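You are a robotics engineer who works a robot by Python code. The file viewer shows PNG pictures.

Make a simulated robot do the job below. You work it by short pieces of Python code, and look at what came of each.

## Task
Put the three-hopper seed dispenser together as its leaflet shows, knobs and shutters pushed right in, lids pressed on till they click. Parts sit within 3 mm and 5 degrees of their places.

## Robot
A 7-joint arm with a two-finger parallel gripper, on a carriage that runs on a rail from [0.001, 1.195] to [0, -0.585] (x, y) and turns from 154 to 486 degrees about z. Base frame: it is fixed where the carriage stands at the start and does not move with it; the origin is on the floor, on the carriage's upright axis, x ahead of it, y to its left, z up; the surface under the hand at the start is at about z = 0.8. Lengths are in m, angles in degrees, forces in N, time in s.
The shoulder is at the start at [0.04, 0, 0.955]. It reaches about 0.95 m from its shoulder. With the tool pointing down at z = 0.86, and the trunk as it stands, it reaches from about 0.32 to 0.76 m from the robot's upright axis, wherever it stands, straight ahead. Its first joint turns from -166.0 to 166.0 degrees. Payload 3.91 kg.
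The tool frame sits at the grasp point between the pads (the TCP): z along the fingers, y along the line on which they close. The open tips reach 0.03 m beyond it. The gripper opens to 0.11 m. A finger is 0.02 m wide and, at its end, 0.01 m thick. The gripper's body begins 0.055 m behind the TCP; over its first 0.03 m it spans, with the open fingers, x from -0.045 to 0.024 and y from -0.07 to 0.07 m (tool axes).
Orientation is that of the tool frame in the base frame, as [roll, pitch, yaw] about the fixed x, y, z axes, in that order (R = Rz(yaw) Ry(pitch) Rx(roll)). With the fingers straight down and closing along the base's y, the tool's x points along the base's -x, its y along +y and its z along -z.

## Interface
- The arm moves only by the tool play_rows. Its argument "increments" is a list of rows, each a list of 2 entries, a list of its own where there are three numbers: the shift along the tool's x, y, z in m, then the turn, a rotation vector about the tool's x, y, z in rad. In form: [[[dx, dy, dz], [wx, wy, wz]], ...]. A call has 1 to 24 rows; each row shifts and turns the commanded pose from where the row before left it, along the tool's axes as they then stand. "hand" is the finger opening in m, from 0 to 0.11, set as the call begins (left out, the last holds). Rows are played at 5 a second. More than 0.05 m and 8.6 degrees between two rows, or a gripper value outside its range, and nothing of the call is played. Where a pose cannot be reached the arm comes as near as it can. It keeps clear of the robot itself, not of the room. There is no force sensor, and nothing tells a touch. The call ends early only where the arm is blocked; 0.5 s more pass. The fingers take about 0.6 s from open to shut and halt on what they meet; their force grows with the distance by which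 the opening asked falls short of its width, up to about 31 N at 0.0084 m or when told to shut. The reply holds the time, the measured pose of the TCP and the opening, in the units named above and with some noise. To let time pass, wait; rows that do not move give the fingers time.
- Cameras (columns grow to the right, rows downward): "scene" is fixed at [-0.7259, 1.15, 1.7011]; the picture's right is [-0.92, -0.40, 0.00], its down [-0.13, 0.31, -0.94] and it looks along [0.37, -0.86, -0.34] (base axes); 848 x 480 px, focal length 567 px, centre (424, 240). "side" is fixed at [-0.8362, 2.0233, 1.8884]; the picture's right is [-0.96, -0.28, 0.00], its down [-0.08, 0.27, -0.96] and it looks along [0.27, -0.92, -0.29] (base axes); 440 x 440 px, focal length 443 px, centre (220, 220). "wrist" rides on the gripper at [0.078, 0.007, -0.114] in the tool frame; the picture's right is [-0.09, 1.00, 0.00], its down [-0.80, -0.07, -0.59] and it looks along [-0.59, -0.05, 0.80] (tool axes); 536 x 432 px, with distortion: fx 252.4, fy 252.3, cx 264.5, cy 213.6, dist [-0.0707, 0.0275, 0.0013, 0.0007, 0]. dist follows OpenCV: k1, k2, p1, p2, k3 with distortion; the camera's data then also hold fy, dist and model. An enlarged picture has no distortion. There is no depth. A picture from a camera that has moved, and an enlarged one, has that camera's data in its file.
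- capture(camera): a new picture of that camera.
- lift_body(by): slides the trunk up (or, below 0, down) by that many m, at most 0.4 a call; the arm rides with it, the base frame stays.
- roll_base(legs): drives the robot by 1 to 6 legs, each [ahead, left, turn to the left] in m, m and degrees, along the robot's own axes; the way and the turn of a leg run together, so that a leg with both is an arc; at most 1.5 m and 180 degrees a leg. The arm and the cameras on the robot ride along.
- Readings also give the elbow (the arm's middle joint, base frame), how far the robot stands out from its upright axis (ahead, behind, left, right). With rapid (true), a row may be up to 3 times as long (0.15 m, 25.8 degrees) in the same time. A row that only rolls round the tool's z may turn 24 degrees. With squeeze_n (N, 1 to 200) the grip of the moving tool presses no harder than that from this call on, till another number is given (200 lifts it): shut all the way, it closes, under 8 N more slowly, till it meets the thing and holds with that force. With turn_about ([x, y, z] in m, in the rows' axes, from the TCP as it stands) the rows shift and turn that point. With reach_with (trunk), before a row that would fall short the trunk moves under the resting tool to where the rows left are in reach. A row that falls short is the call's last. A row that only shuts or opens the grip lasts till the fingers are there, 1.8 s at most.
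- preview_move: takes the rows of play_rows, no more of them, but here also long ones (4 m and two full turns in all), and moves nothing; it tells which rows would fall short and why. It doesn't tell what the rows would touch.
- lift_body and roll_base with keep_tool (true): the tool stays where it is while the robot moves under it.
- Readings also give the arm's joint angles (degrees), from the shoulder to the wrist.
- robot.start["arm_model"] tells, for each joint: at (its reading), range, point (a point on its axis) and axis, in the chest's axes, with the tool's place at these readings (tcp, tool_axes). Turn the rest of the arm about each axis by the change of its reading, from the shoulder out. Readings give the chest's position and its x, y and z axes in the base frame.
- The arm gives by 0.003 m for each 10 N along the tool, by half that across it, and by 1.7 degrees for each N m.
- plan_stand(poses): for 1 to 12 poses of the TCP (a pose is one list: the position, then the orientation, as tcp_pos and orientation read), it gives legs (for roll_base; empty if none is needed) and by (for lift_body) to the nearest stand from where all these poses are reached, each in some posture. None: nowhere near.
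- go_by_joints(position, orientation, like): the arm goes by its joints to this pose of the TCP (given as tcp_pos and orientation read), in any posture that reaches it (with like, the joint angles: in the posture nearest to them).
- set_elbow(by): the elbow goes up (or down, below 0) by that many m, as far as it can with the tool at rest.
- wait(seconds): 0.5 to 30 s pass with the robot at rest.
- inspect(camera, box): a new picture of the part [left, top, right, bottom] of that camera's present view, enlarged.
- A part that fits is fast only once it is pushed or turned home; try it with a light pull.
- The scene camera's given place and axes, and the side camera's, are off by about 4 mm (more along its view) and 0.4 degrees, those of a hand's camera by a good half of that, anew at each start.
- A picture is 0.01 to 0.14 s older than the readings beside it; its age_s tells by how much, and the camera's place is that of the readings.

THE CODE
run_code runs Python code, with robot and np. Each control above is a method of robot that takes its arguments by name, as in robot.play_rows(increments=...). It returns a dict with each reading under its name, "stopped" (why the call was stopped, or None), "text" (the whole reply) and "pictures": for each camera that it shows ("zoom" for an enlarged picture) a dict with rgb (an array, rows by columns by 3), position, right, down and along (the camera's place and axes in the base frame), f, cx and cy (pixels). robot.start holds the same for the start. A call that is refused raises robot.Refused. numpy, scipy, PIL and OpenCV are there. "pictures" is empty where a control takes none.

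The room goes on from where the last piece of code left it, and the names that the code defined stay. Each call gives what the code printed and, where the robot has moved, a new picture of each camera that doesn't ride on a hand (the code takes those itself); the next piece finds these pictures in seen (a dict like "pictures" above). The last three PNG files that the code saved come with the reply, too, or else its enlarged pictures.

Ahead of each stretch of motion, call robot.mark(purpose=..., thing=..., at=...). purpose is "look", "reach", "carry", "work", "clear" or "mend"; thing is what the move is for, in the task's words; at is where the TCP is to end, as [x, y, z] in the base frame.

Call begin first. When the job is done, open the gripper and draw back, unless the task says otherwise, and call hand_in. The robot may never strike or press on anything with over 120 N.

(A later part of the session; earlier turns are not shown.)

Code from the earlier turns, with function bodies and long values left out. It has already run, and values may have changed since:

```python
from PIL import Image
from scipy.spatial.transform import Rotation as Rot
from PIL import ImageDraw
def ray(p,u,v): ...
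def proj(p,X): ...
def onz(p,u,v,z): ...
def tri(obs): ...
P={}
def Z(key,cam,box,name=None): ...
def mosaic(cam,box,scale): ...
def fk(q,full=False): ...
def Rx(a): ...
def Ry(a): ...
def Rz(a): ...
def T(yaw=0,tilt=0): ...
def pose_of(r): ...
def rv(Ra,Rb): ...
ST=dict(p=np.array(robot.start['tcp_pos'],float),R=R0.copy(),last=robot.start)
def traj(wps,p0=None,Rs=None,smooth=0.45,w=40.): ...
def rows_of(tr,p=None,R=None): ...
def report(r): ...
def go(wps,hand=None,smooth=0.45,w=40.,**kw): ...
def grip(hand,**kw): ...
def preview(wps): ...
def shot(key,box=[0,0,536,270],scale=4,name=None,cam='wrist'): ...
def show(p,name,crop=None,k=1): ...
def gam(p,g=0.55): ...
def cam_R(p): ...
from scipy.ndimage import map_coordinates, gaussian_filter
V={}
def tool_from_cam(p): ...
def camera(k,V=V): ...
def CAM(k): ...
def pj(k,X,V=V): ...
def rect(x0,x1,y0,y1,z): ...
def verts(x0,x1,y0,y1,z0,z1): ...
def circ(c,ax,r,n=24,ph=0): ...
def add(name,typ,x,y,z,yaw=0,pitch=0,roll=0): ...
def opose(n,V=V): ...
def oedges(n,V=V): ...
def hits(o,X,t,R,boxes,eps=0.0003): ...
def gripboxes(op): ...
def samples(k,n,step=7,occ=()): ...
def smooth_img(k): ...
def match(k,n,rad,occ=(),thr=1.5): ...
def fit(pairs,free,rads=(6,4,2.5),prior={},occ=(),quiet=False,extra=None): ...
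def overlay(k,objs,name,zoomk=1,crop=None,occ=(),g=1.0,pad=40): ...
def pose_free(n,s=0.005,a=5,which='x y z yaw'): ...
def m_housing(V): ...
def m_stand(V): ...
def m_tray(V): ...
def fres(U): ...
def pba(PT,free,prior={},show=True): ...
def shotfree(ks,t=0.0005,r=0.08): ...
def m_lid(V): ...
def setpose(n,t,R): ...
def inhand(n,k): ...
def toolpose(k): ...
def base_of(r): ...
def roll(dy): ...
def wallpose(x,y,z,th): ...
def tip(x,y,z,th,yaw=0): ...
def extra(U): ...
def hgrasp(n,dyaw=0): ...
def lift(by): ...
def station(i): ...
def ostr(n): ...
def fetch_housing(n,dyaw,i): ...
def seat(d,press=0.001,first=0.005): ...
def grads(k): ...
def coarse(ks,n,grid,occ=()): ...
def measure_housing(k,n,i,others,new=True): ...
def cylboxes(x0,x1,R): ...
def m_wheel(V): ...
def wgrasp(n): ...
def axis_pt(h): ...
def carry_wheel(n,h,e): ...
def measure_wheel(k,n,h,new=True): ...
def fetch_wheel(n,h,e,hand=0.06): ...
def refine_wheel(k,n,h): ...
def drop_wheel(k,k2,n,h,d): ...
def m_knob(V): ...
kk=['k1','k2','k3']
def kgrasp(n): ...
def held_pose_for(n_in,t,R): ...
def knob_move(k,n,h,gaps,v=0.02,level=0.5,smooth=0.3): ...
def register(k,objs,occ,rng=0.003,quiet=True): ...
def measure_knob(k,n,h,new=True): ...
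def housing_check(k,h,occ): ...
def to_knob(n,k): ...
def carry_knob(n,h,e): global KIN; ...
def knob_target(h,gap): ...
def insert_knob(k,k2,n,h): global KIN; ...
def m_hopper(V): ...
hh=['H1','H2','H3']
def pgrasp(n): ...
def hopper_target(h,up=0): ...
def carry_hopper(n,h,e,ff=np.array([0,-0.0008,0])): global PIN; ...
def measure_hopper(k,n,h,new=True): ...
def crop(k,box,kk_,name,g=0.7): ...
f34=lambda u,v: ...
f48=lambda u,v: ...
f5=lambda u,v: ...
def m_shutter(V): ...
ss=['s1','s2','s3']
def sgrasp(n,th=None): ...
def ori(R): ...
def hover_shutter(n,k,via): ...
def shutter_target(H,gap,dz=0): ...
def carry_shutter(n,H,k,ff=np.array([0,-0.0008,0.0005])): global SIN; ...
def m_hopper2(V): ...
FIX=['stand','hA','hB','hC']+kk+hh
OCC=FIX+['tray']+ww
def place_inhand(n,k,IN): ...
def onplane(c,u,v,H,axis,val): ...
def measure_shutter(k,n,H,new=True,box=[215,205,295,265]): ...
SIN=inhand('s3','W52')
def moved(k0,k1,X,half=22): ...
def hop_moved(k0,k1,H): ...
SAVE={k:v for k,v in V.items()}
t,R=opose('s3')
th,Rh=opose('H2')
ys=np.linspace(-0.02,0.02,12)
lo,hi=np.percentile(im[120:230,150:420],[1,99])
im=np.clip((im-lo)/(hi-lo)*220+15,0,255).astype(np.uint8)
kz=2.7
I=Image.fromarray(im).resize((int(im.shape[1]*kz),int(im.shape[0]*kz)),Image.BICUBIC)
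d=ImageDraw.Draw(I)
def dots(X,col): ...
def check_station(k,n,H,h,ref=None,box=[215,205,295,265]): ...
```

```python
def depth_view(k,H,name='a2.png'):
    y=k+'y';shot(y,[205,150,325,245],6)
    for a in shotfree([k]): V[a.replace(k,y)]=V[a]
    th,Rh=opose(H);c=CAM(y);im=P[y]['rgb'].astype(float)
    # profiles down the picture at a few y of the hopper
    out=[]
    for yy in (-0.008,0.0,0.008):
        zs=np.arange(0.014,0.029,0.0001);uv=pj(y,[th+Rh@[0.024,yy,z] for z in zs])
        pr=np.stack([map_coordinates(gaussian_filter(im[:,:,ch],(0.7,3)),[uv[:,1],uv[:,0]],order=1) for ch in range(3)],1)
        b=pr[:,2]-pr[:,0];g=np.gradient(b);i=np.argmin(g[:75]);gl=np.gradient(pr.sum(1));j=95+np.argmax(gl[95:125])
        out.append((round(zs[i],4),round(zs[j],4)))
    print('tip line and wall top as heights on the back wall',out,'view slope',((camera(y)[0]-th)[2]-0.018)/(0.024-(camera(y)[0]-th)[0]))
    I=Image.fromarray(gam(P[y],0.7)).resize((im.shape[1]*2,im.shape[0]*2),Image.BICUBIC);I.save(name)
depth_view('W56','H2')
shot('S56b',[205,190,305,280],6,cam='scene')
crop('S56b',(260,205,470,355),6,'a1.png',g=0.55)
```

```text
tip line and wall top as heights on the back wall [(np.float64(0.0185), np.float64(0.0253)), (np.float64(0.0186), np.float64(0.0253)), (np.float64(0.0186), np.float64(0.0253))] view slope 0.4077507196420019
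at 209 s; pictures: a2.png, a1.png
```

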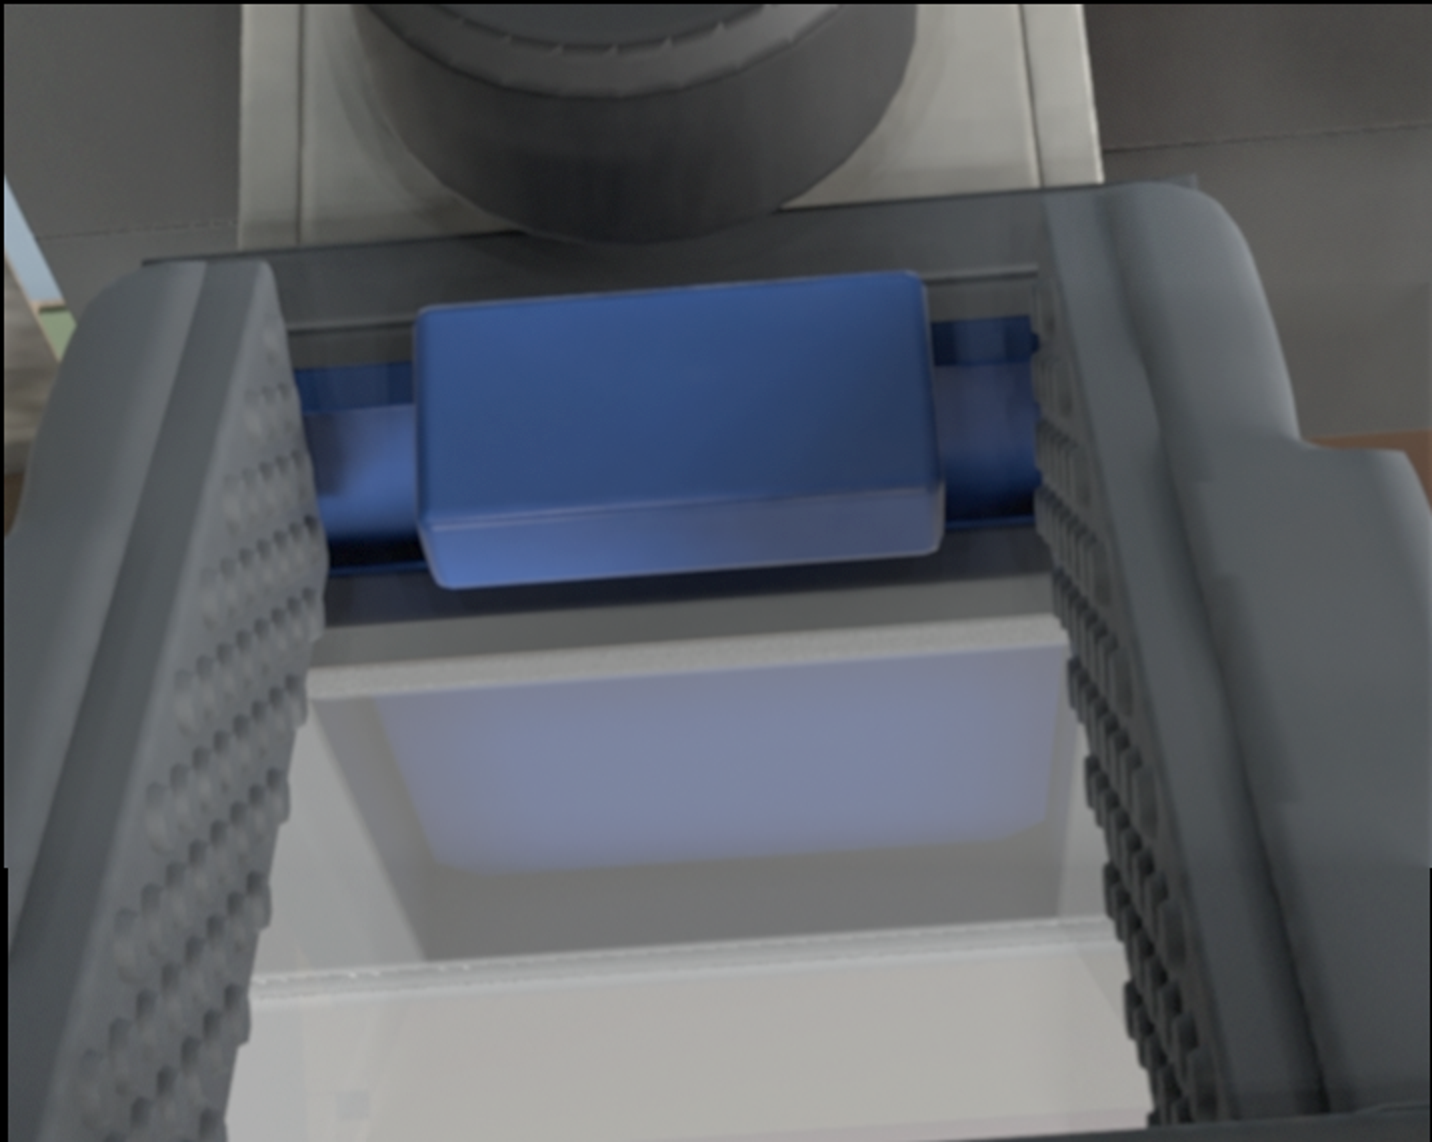

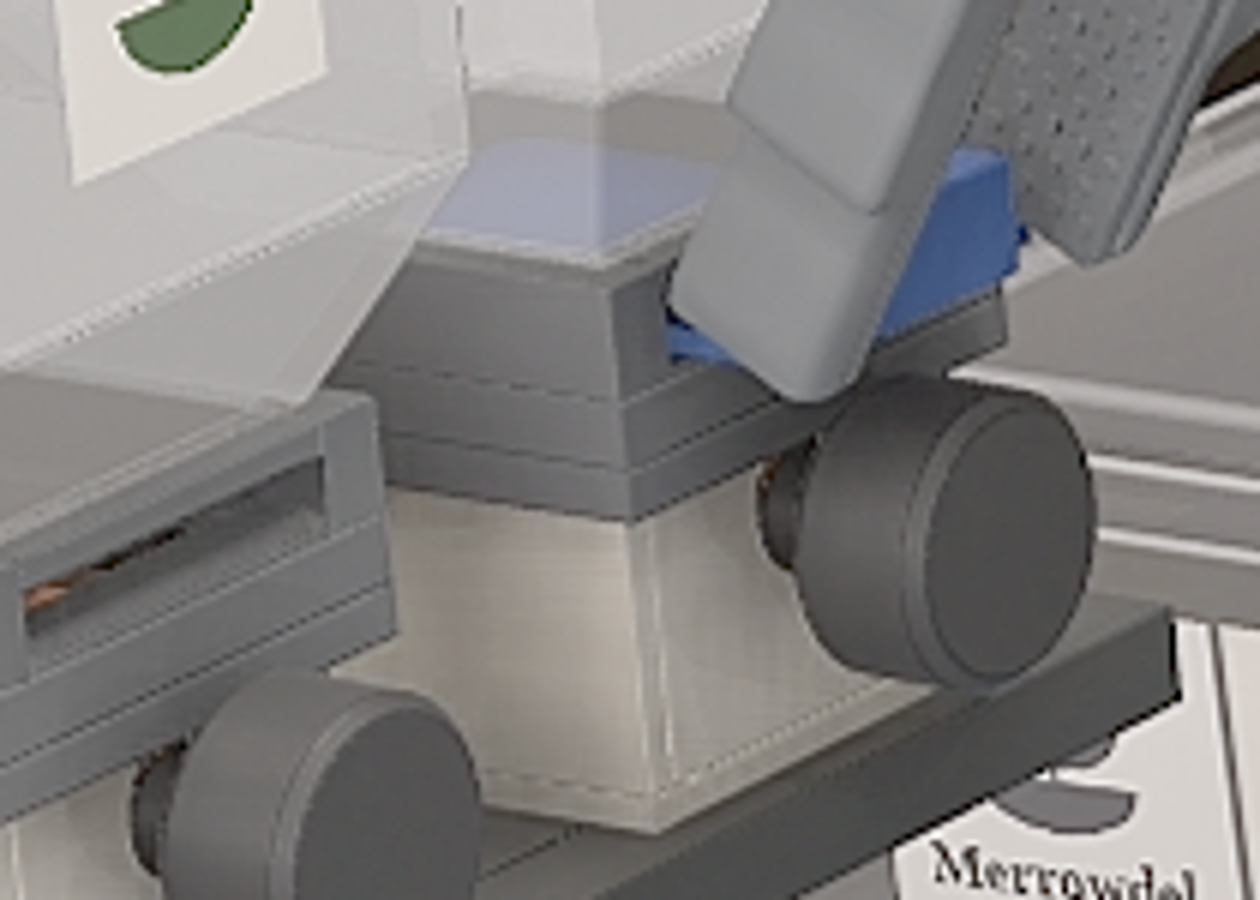

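```python
def leave_to_shutter(n,k):
    p0=ST['p'].copy();g,Rg=sgrasp(n);mid=g+(p0-g)*0.4;mid[2]=1.0
    return hover_shutter(n,k,[(p0+[-0.022,0,0.012],None,0.07),(p0+[-0.055,0,0.018],None,0.12),(mid,Rg,0.22)])
e=leave_to_shutter('s2','W57')
shot('S57',[215,205,295,265],6,cam='scene')
crop('S57',(60,90,480,330),3.5,'a1.png',g=0.55)
hop_moved('S53','S57','H2')
```

```text
t=213.4 tcp [ 0.3289 -0.2272  0.8706] err mm [0.1 1.7 0.7] rot err [0.17 0.   0.2 ] open 0.0403 q [-40.6, 43.4, 23.7, 126.3, -98.7, 40.9, 149.9] chest [-0.0005, -0.5777, 1.1243]  
W57.tx=0.0003(0.0003)  W57.rx=-0.09(0.06)  W57.ty=-0.0002(0.0002)  W57.ry=0.10(0.07)  W57.tz=0.0000(0.0002)  W57.rz=0.02(0.05)
W57/s1 n=136 med=0.35  W57/s2 n=141 med=0.31
tool [-0.0005  0.0007  0.0002] [0.17 0.01 0.19]
H2 moved mm (right,down): rim corner, collar corner, housing foot [(1.04, 0.0, 0.999), (-0.26, 0.51, 0.902), (0.05, -0.07, 0.984)]
at 213 s; pictures: scene, side, c.png, a1.png
```

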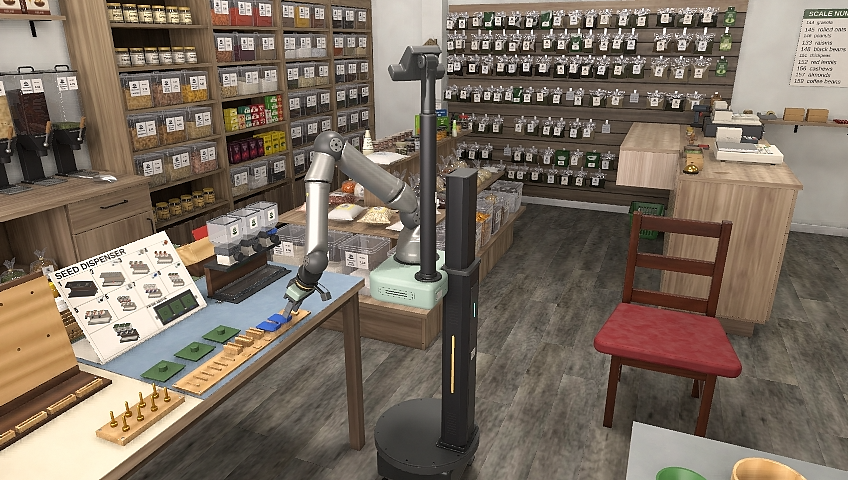

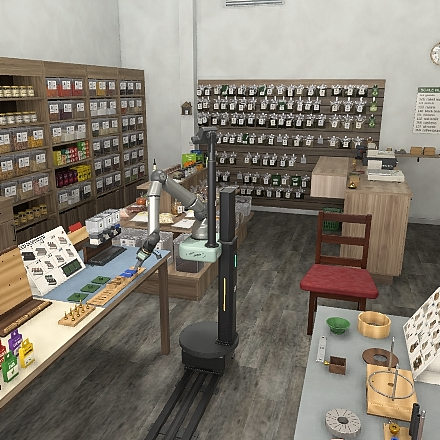

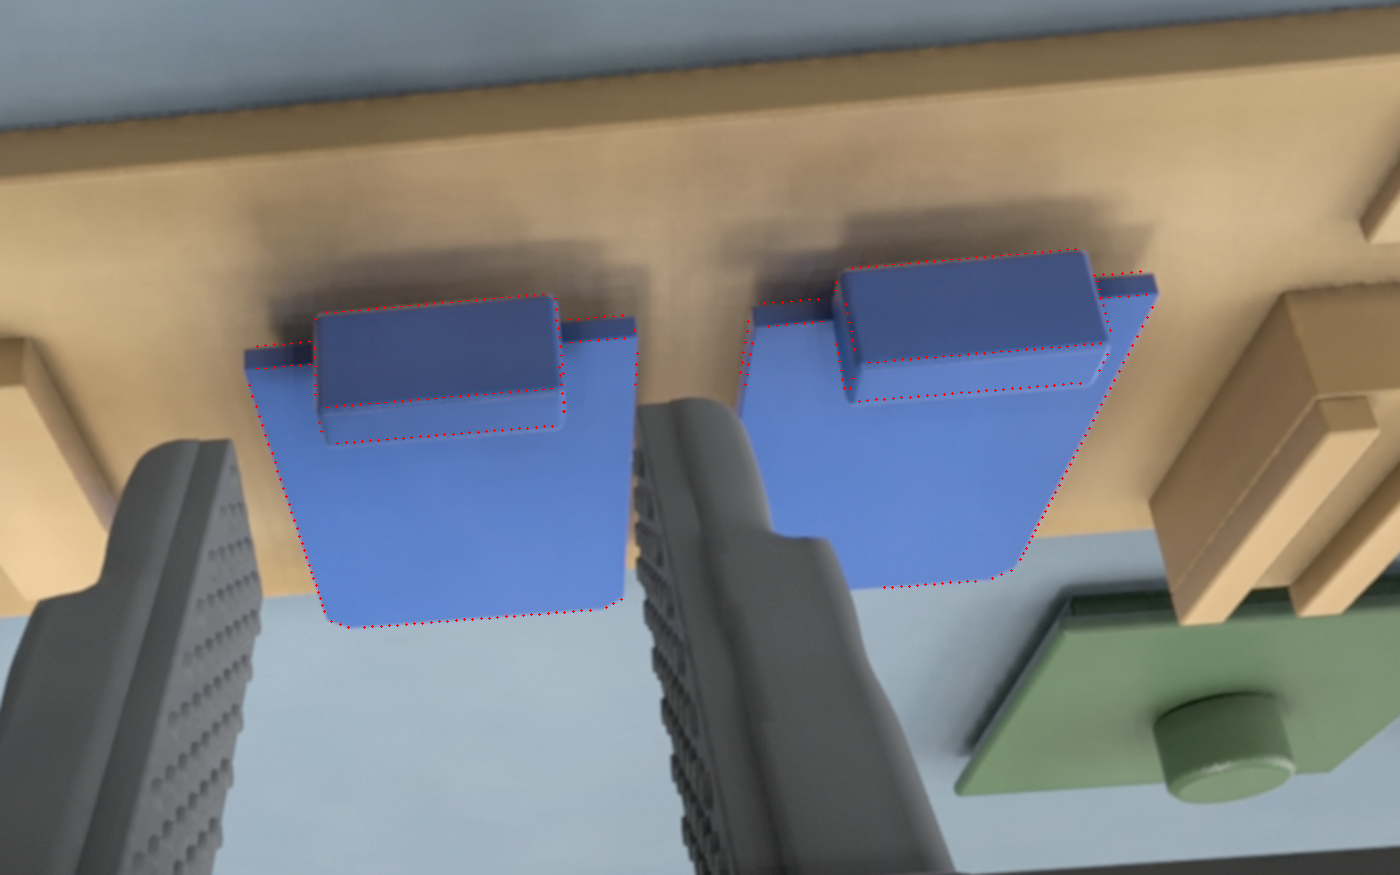

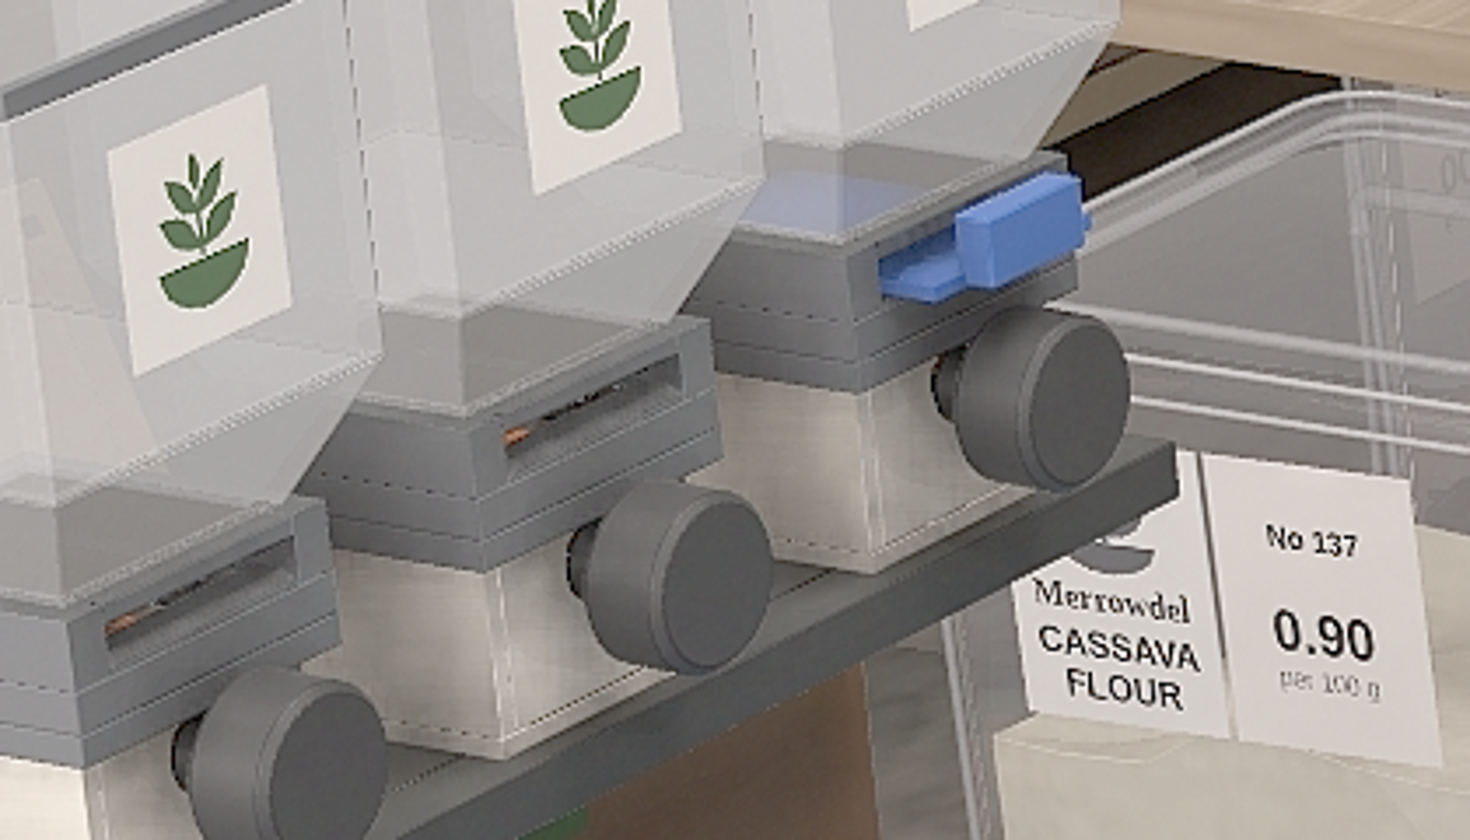

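```python
V['H2.pitch']=0;V['H2.roll']=0;V['H2.z']=0.9695;V['H2.x']=0.6849;V['s3.pitch']=V['s3.roll']=0
V['S57.rx']=0.013;V['S57.ry']=0.002
P['S57']['tcp'],P['S57']['Rt']=ST['p'].copy(),ST['R'].copy()
fit([('S57','H2'),('S57','s3')],{'H2.x':0.001,'s3.x':0.001,'s3.z':0.0005},rads=(3,2.5),occ=OCC+['s3'])
def take_shutter(n,H,e,k):
    g,Rg=sgrasp(n)
    go([(g-e+[-0.0015,0,0.009],Rg,0.06),(g-e+[-0.0005,0,0.0003],Rg,0.03)],smooth=0.3)
    left=[q for q in ss if V[q+'.z']<0.9]
    shot(k,[60,0,480,260],4);register(k,left,left);print(inhand(n,k)[0], toolpose(k)[0]-g)
    assert np.abs(toolpose(k)[0]-g).max()<0.0018
    carry_shutter(n,H,k,ff=np.array([0,-0.0011,0.0002]))
take_shutter('s2','H3',e,'W58')
SIN=(SIN[0]+[0.0003,0,-0.0007],SIN[1])
measure_shutter('W59','s2','H3')
```

```text
H2.x=0.6852(0.0002)  s3.x=0.6398(0.0005)  s3.z=0.9845(0.0003)
S57/H2 n=93 med=0.35  S57/s3 n=19 med=0.28
t=214.7 tcp [ 0.3342 -0.2268  0.8439] err mm [ 1.4  1.8 -0.1] rot err [0.09 0.   0.15] open 0.0403 q [-41.0, 47.7, 22.6, 124.7, -103.2, 41.4, 153.6] chest [-0.0006, -0.5777, 1.1243]  
W58.tx=-0.0002(0.0002)  W58.rx=-0.07(0.06)  W58.ty=-0.0011(0.0002)  W58.ry=0.03(0.07)  W58.tz=-0.0014(0.0002)  W58.rz=0.05(0.05)
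W58/s1 n=120 med=0.80  W58/s2 n=134 med=0.61
tool [-0.0003  0.0007 -0.0006] [ 0.2  -0.03  0.1 ]
[-0.0026 -0.0001  0.0346] [-0.0003 -0.     -0.0005]
t=215.3 tcp [ 0.3342 -0.2266  0.8437] err mm [ 1.4  2.  -0.3] rot err [0.17 0.   0.2 ] open 0.0268 q [-41.0, 47.7, 22.6, 124.7, -103.2, 41.4, 153.6] chest [-0.0006, -0.5776, 1.1243]  
t=218.6 tcp [ 0.5581 -0.4496  1.0145] err mm [2.3 1.7 0.3] rot err [ 0.17 -0.    0.36] open 0.0268 q [-0.1, 25.0, 19.5, 119.4, -65.9, 17.3, 76.5] chest [-0.0005, -0.5777, 1.1243]  
W59.tx=-0.0002(0.0002)  W59.rx=-0.04(0.03)  W59.ty=-0.0000(0.0001)  W59.ry=0.06(0.03)  W59.tz=-0.0013(0.0001)  W59.rz=0.01(0.01)
W59/stand n=347 med=0.64  W59/hA n=42 med=0.48  W59/hB n=7 med=1.16  W59/hC n=60 med=0.90  W59/k1 n=87 med=1.15  W59/k2 n=23 med=0.32  W59/k3 n=84 med=1.36  W59/H1 n=138 med=0.86  W59/H2 n=87 med=0.44  W59/H3 n=47 med=0.80  W59/s3 n=68 med=1.28
tool [ 0.0008  0.0014 -0.0001] [0.15 0.08 0.36]
S59.rx=0.0142(0.0016)  S59.ry=0.0026(0.0018)
S59/hA n=9 med=0.74  S59/hB n=22 med=0.59  S59/hC n=23 med=0.54  S59/H1 n=194 med=0.34  S59/H2 n=47 med=0.52  S59/H3 n=209 med=0.41  S59/k1 n=85 med=0.63  S59/k2 n=81 med=0.41  S59/k3 n=23 med=0.66
s2.x=0.5753(0.0003)  s2.y=-0.4499(0.0001)  s2.z=0.9864(0.0002)  s2.yaw=0.21(0.11)  s2.pitch=0.24(0.06)  s2.roll=0.12(0.10)
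W59z/s2 n=115 med=0.42  S59/s2 n=31 med=0.31
inhand [-0.0023 -0.0002  0.0334] s2: 0.5753 -0.4499 0.9864  r0.12 p0.24 y0.21
tip [-0.0414  0.0008  0.0182] rear [-0.1108  0.0003  0.0185]
at 219 s; pictures: scene, side, b.png, a.png
```

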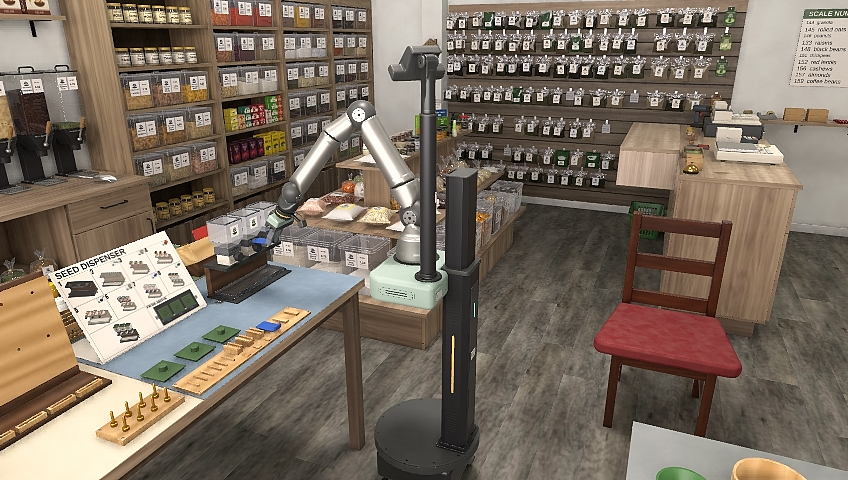

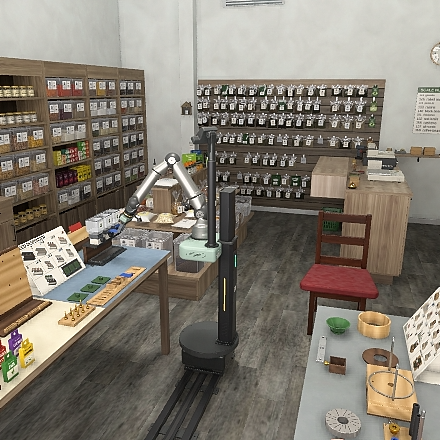

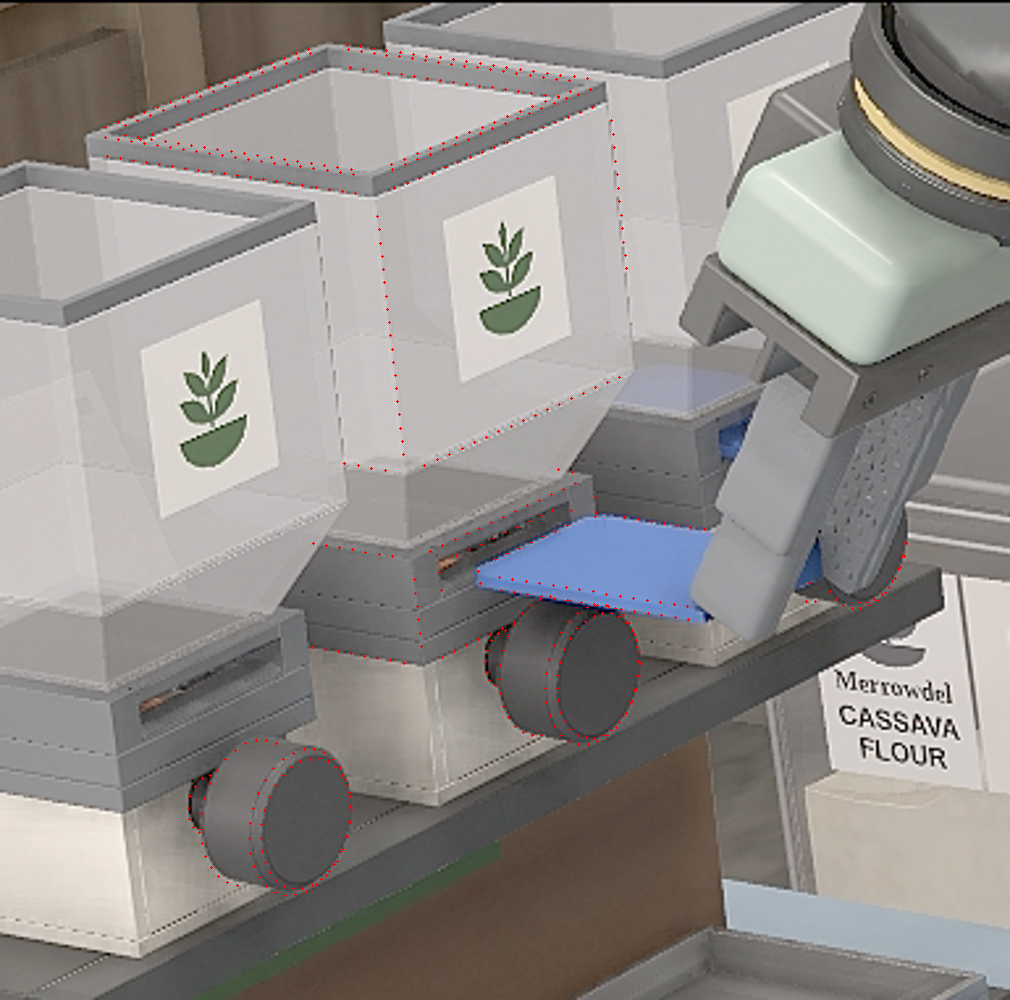

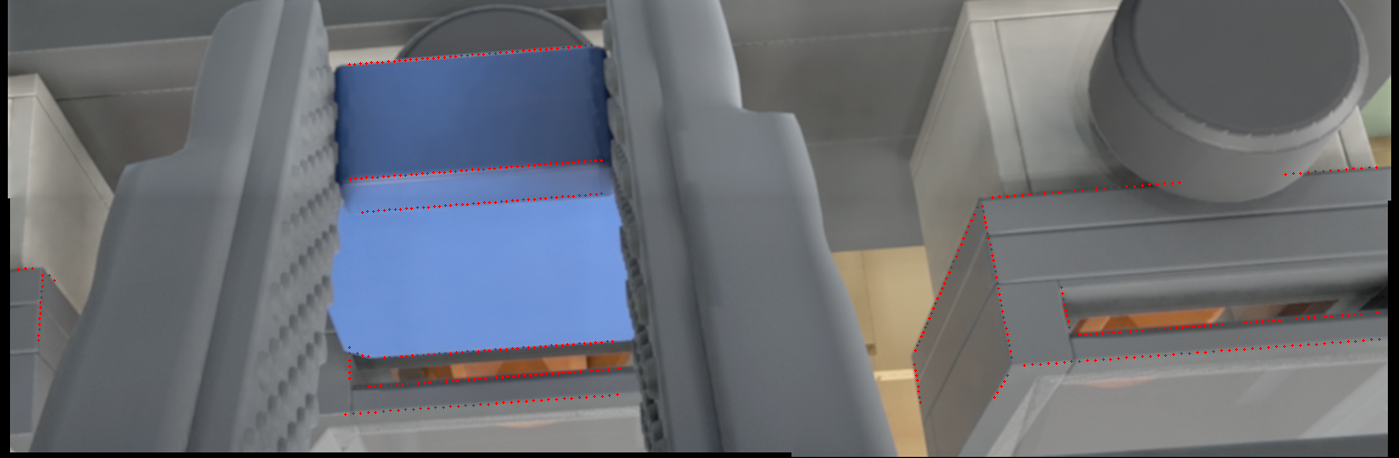

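```python
def insert_shutter(k,n,H,xt=0.0228,zc=0.0172):
    global SIN
    SIN=inhand(n,k);t,R=opose(n);tt,Rt=toolpose(k);th=opose(H)[0];Rh=Rz(V[H+'.yaw']);W=[]
    R1=Rot.from_rotvec(Rot.from_matrix(Rh@R.T).as_rotvec()*[0.7,0.5,0.7]).as_matrix()@R
    for x,v in ((-0.0345,0.015),(-0.02,0.02),(xt-0.006,0.028),(xt,0.01)):
        t1=th+Rh@[x-V['sh.L']/2,0,zc]-R1@[V['sh.L']/2,0,0.0016]
        p1,Rt1=held_pose_for(SIN,t1,R1);W.append((ST['p']+p1-tt,Rt1@Rt.T@ST['R'],v))
    robot.mark(purpose='work',thing='shutter',at=W[-1][0].tolist())
    go(W,smooth=0.3)
insert_shutter('W59','s2','H3')
measure_shutter('W60','s2','H3')
hop_moved('S59','S60','H3')
depth_view('W60','H3','c.png')
```

```text
t=222.3 tcp [ 0.6209 -0.4506  1.0119] err mm [ 0.9  1.2 -1.1] rot err [0.26 0.32 0.12] open 0.0268 q [4.6, 32.9, 24.4, 107.3, -60.2, 22.6, 66.3] chest [-0.0004, -0.5777, 1.1241]  
W60.tx=0.0009(0.0001)  W60.rx=0.01(0.03)  W60.ty=-0.0011(0.0001)  W60.ry=0.07(0.03)  W60.tz=-0.0008(0.0000)  W60.rz=-0.11(0.01)
W60/stand n=249 med=0.29  W60/hA n=76 med=0.48  W60/hB n=29 med=1.79  W60/hC n=78 med=1.30  W60/k1 n=131 med=1.26  W60/k2 n=102 med=1.01  W60/k3 n=116 med=0.94  W60/H1 n=300 med=0.92  W60/H2 n=226 med=0.89  W60/H3 n=58 med=1.01  W60/s3 n=70 med=1.48
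tool [ 0.0003  0.0017 -0.0004] [0.17 0.1  0.14]
S60.rx=0.0103(0.0017)  S60.ry=-0.0036(0.0020)
S60/hA n=22 med=0.55  S60/hB n=21 med=0.59  S60/hC n=23 med=0.27  S60/H1 n=194 med=0.47  S60/H2 n=32 med=0.79  S60/H3 n=153 med=0.52  S60/k1 n=82 med=0.48  S60/k2 n=80 med=0.78  S60/k3 n=85 med=0.57  S60/s3 n=19 med=0.43
s2.x=0.6381(0.0004)  s2.y=-0.4503(0.0001)  s2.z=0.9851(0.0003)  s2.yaw=-0.27(0.11)  s2.pitch=0.63(0.37)  s2.roll=0.06(0.10)
W60z/s2 n=72 med=0.32  S60/s2 n=5 med=0.75
inhand [-0.0018 -0.0002  0.0327] s2: 0.6381 -0.4503 0.9851  r0.06 p0.63 y-0.27
tip [ 0.0215 -0.      0.0164] rear [-0.0479  0.0001  0.0172]
H3 moved mm (right,down): rim corner, collar corner, housing foot [(-0.02, 0.17, 0.994), (-0.21, 0.37, 0.598), (0.61, -0.11, 0.945)]
tip line and wall top as heights on the back wall [(np.float64(0.0175), np.float64(0.0262)), (np.float64(0.0176), np.float64(0.0262)), (np.float64(0.0176), np.float64(0.0261))] view slope 0.38865446364569195
at 222 s; pictures: scene, side, b.png, a.png, c.png
```

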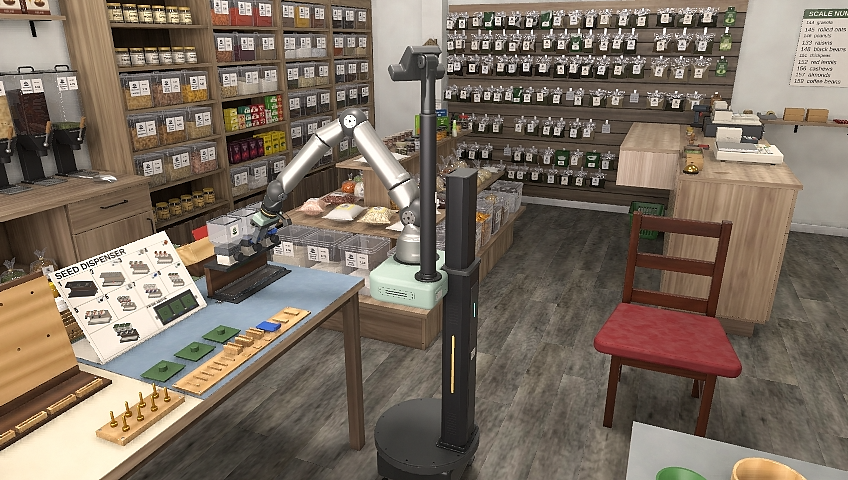

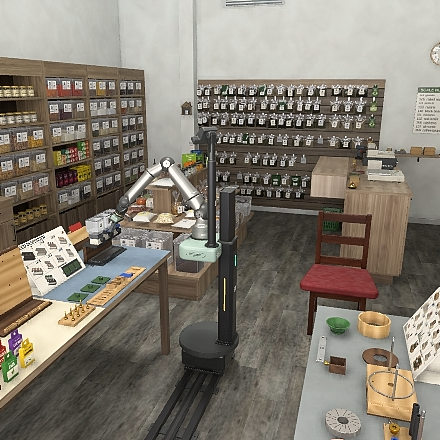

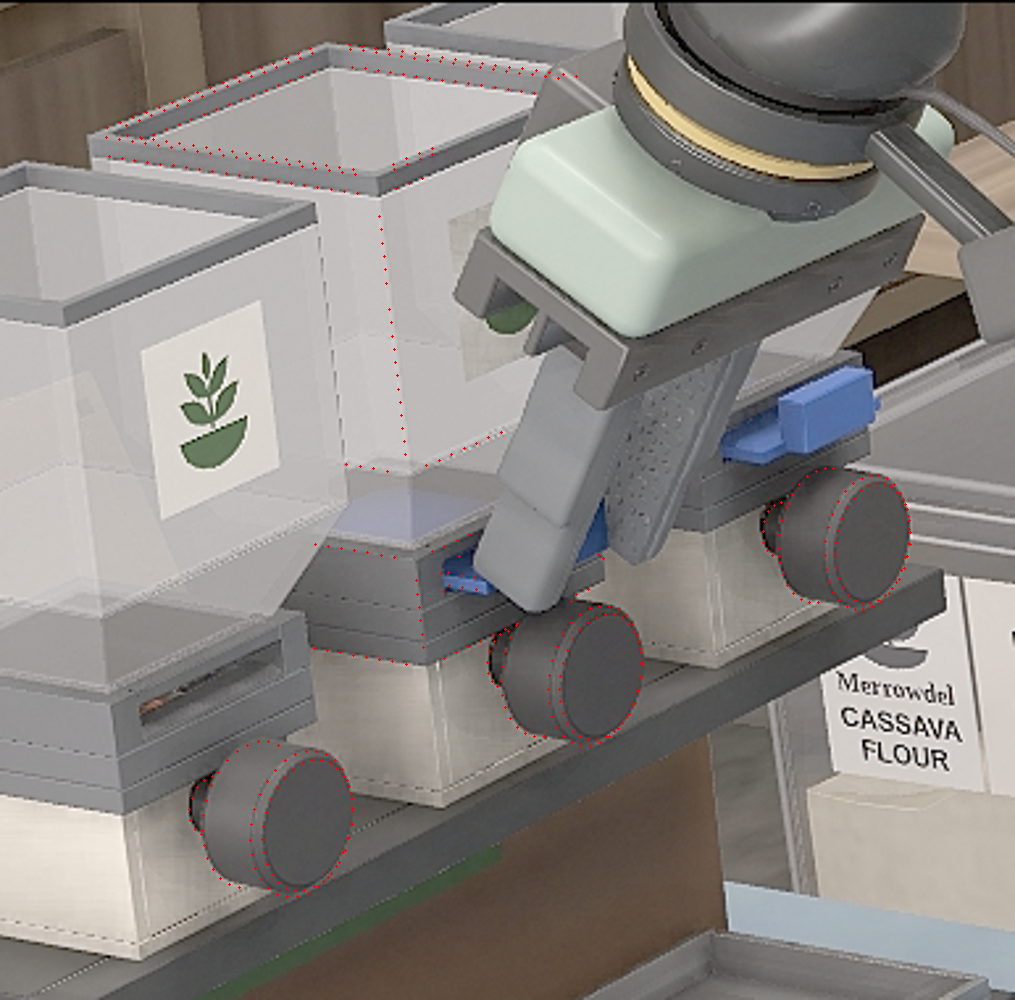

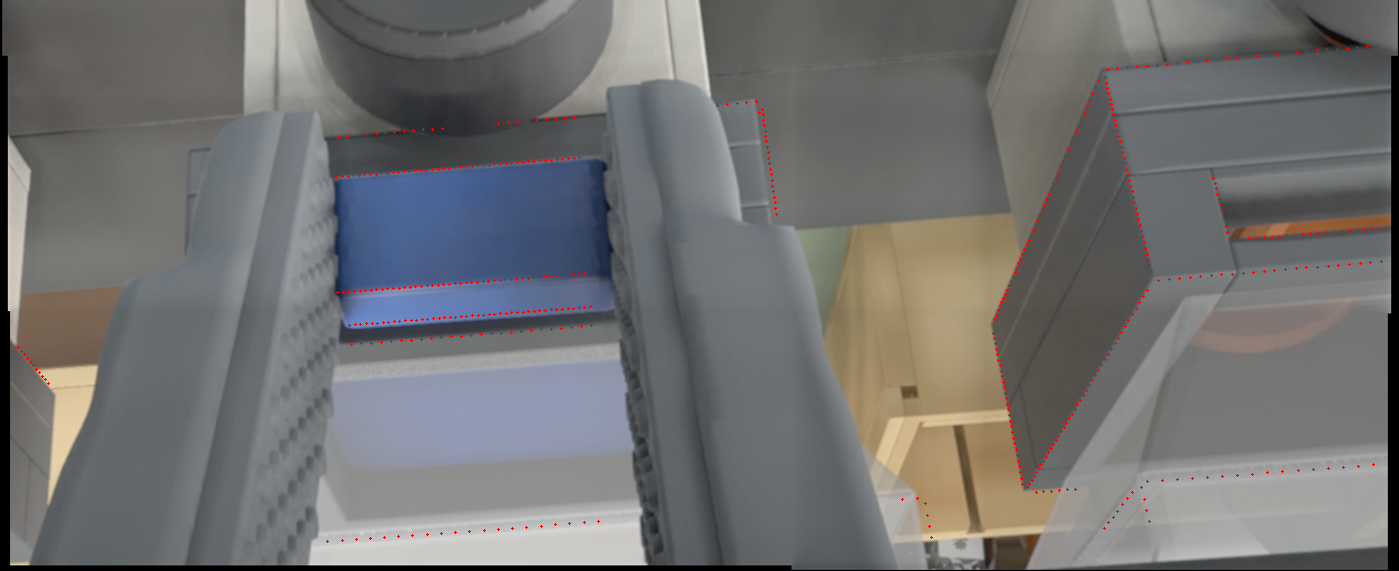

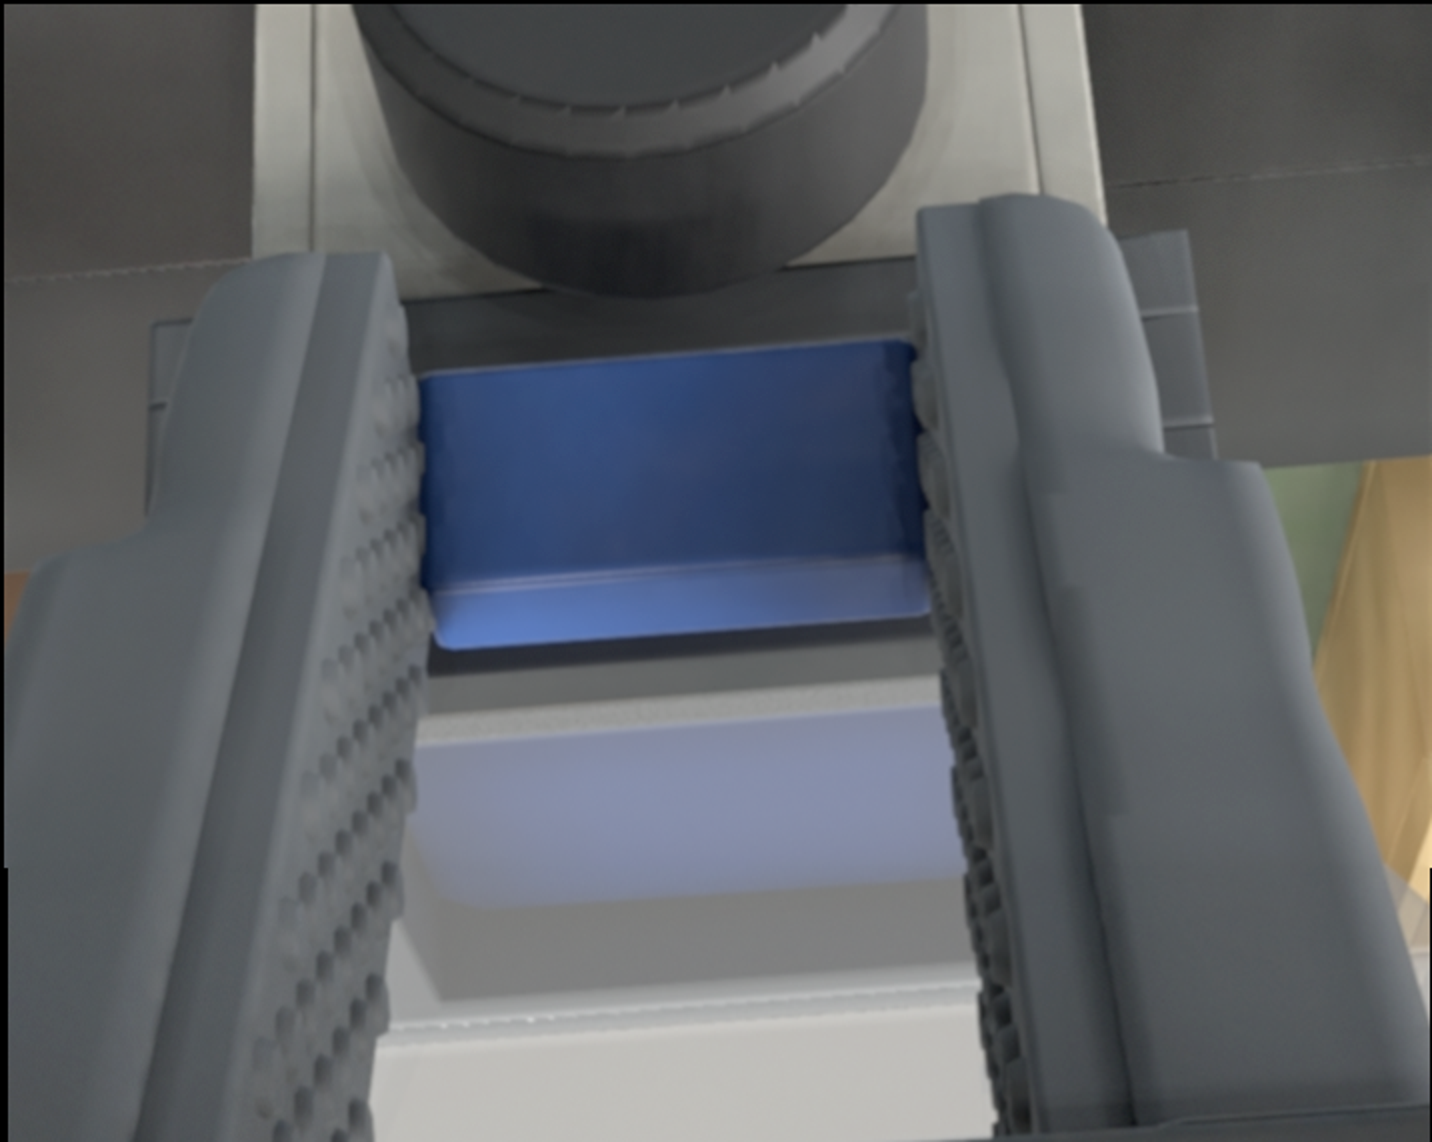

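```python
go([(ST['p']+[0.0024,0,0],None,0.006)],smooth=0.2)
measure_shutter('W61','s2','H3')
hop_moved('S60','S61','H3')
depth_view('W61','H3','c.png')
```

```text
t=223.2 tcp [ 0.6234 -0.45    1.0127] err mm [ 1.   1.8 -0.3] rot err [0.17 0.42 0.27] open 0.0268 q [5.1, 33.2, 25.1, 106.7, -59.5, 23.2, 65.1] chest [-0.0009, -0.5777, 1.1242]  
W61.tx=0.0002(0.0001)  W61.rx=0.13(0.03)  W61.ty=-0.0010(0.0001)  W61.ry=0.11(0.02)  W61.tz=-0.0024(0.0000)  W61.rz=-0.07(0.01)
W61/stand n=249 med=0.31  W61/hA n=77 med=0.68  W61/hB n=39 med=0.47  W61/hC n=77 med=1.60  W61/k1 n=127 med=1.34  W61/k2 n=39 med=1.17  W61/k3 n=110 med=1.12  W61/H1 n=311 med=0.70  W61/H2 n=238 med=0.48  W61/H3 n=21 med=1.29  W61/s3 n=91 med=1.76
tool [-0.0003  0.0016  0.0007] [0.13 0.43 0.3 ]
S61.rx=0.0028(0.0019)  S61.ry=0.0030(0.0019)
S61/hA n=22 med=0.31  S61/hB n=21 med=0.95  S61/hC n=23 med=0.13  S61/H1 n=191 med=0.80  S61/H2 n=34 med=0.62  S61/H3 n=143 med=0.61  S61/k1 n=83 med=0.49  S61/k2 n=81 med=0.92  S61/k3 n=85 med=0.49  S61/s3 n=19 med=0.63
s2.x=0.6400(0.0005)  s2.y=-0.4504(0.0001)  s2.z=0.9865(0.0003)  s2.yaw=-0.12(0.11)  s2.pitch=-0.51(0.39)  s2.roll=0.05(0.10)
W61z/s2 n=91 med=0.92  S61/s2 n=3 med=2.18
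inhand [-0.0021 -0.0002  0.0325] s2: 0.6400 -0.4504 0.9865  r0.05 p-0.51 y-0.12
tip [0.0233 0.0001 0.0192] rear [-0.0461  0.0001  0.0185]
H3 moved mm (right,down): rim corner, collar corner, housing foot [(-0.42, -2.05, 0.968), (-0.87, -0.94, 0.855), (-0.57, -0.45, 0.965)]
tip line and wall top as heights on the back wall [(np.float64(0.0188), np.float64(0.0252)), (np.float64(0.0188), np.float64(0.0252)), (np.float64(0.0188), np.float64(0.0252))] view slope 0.4010640782857337
at 223 s; pictures: scene, side, b.png, a.png, c.png
```

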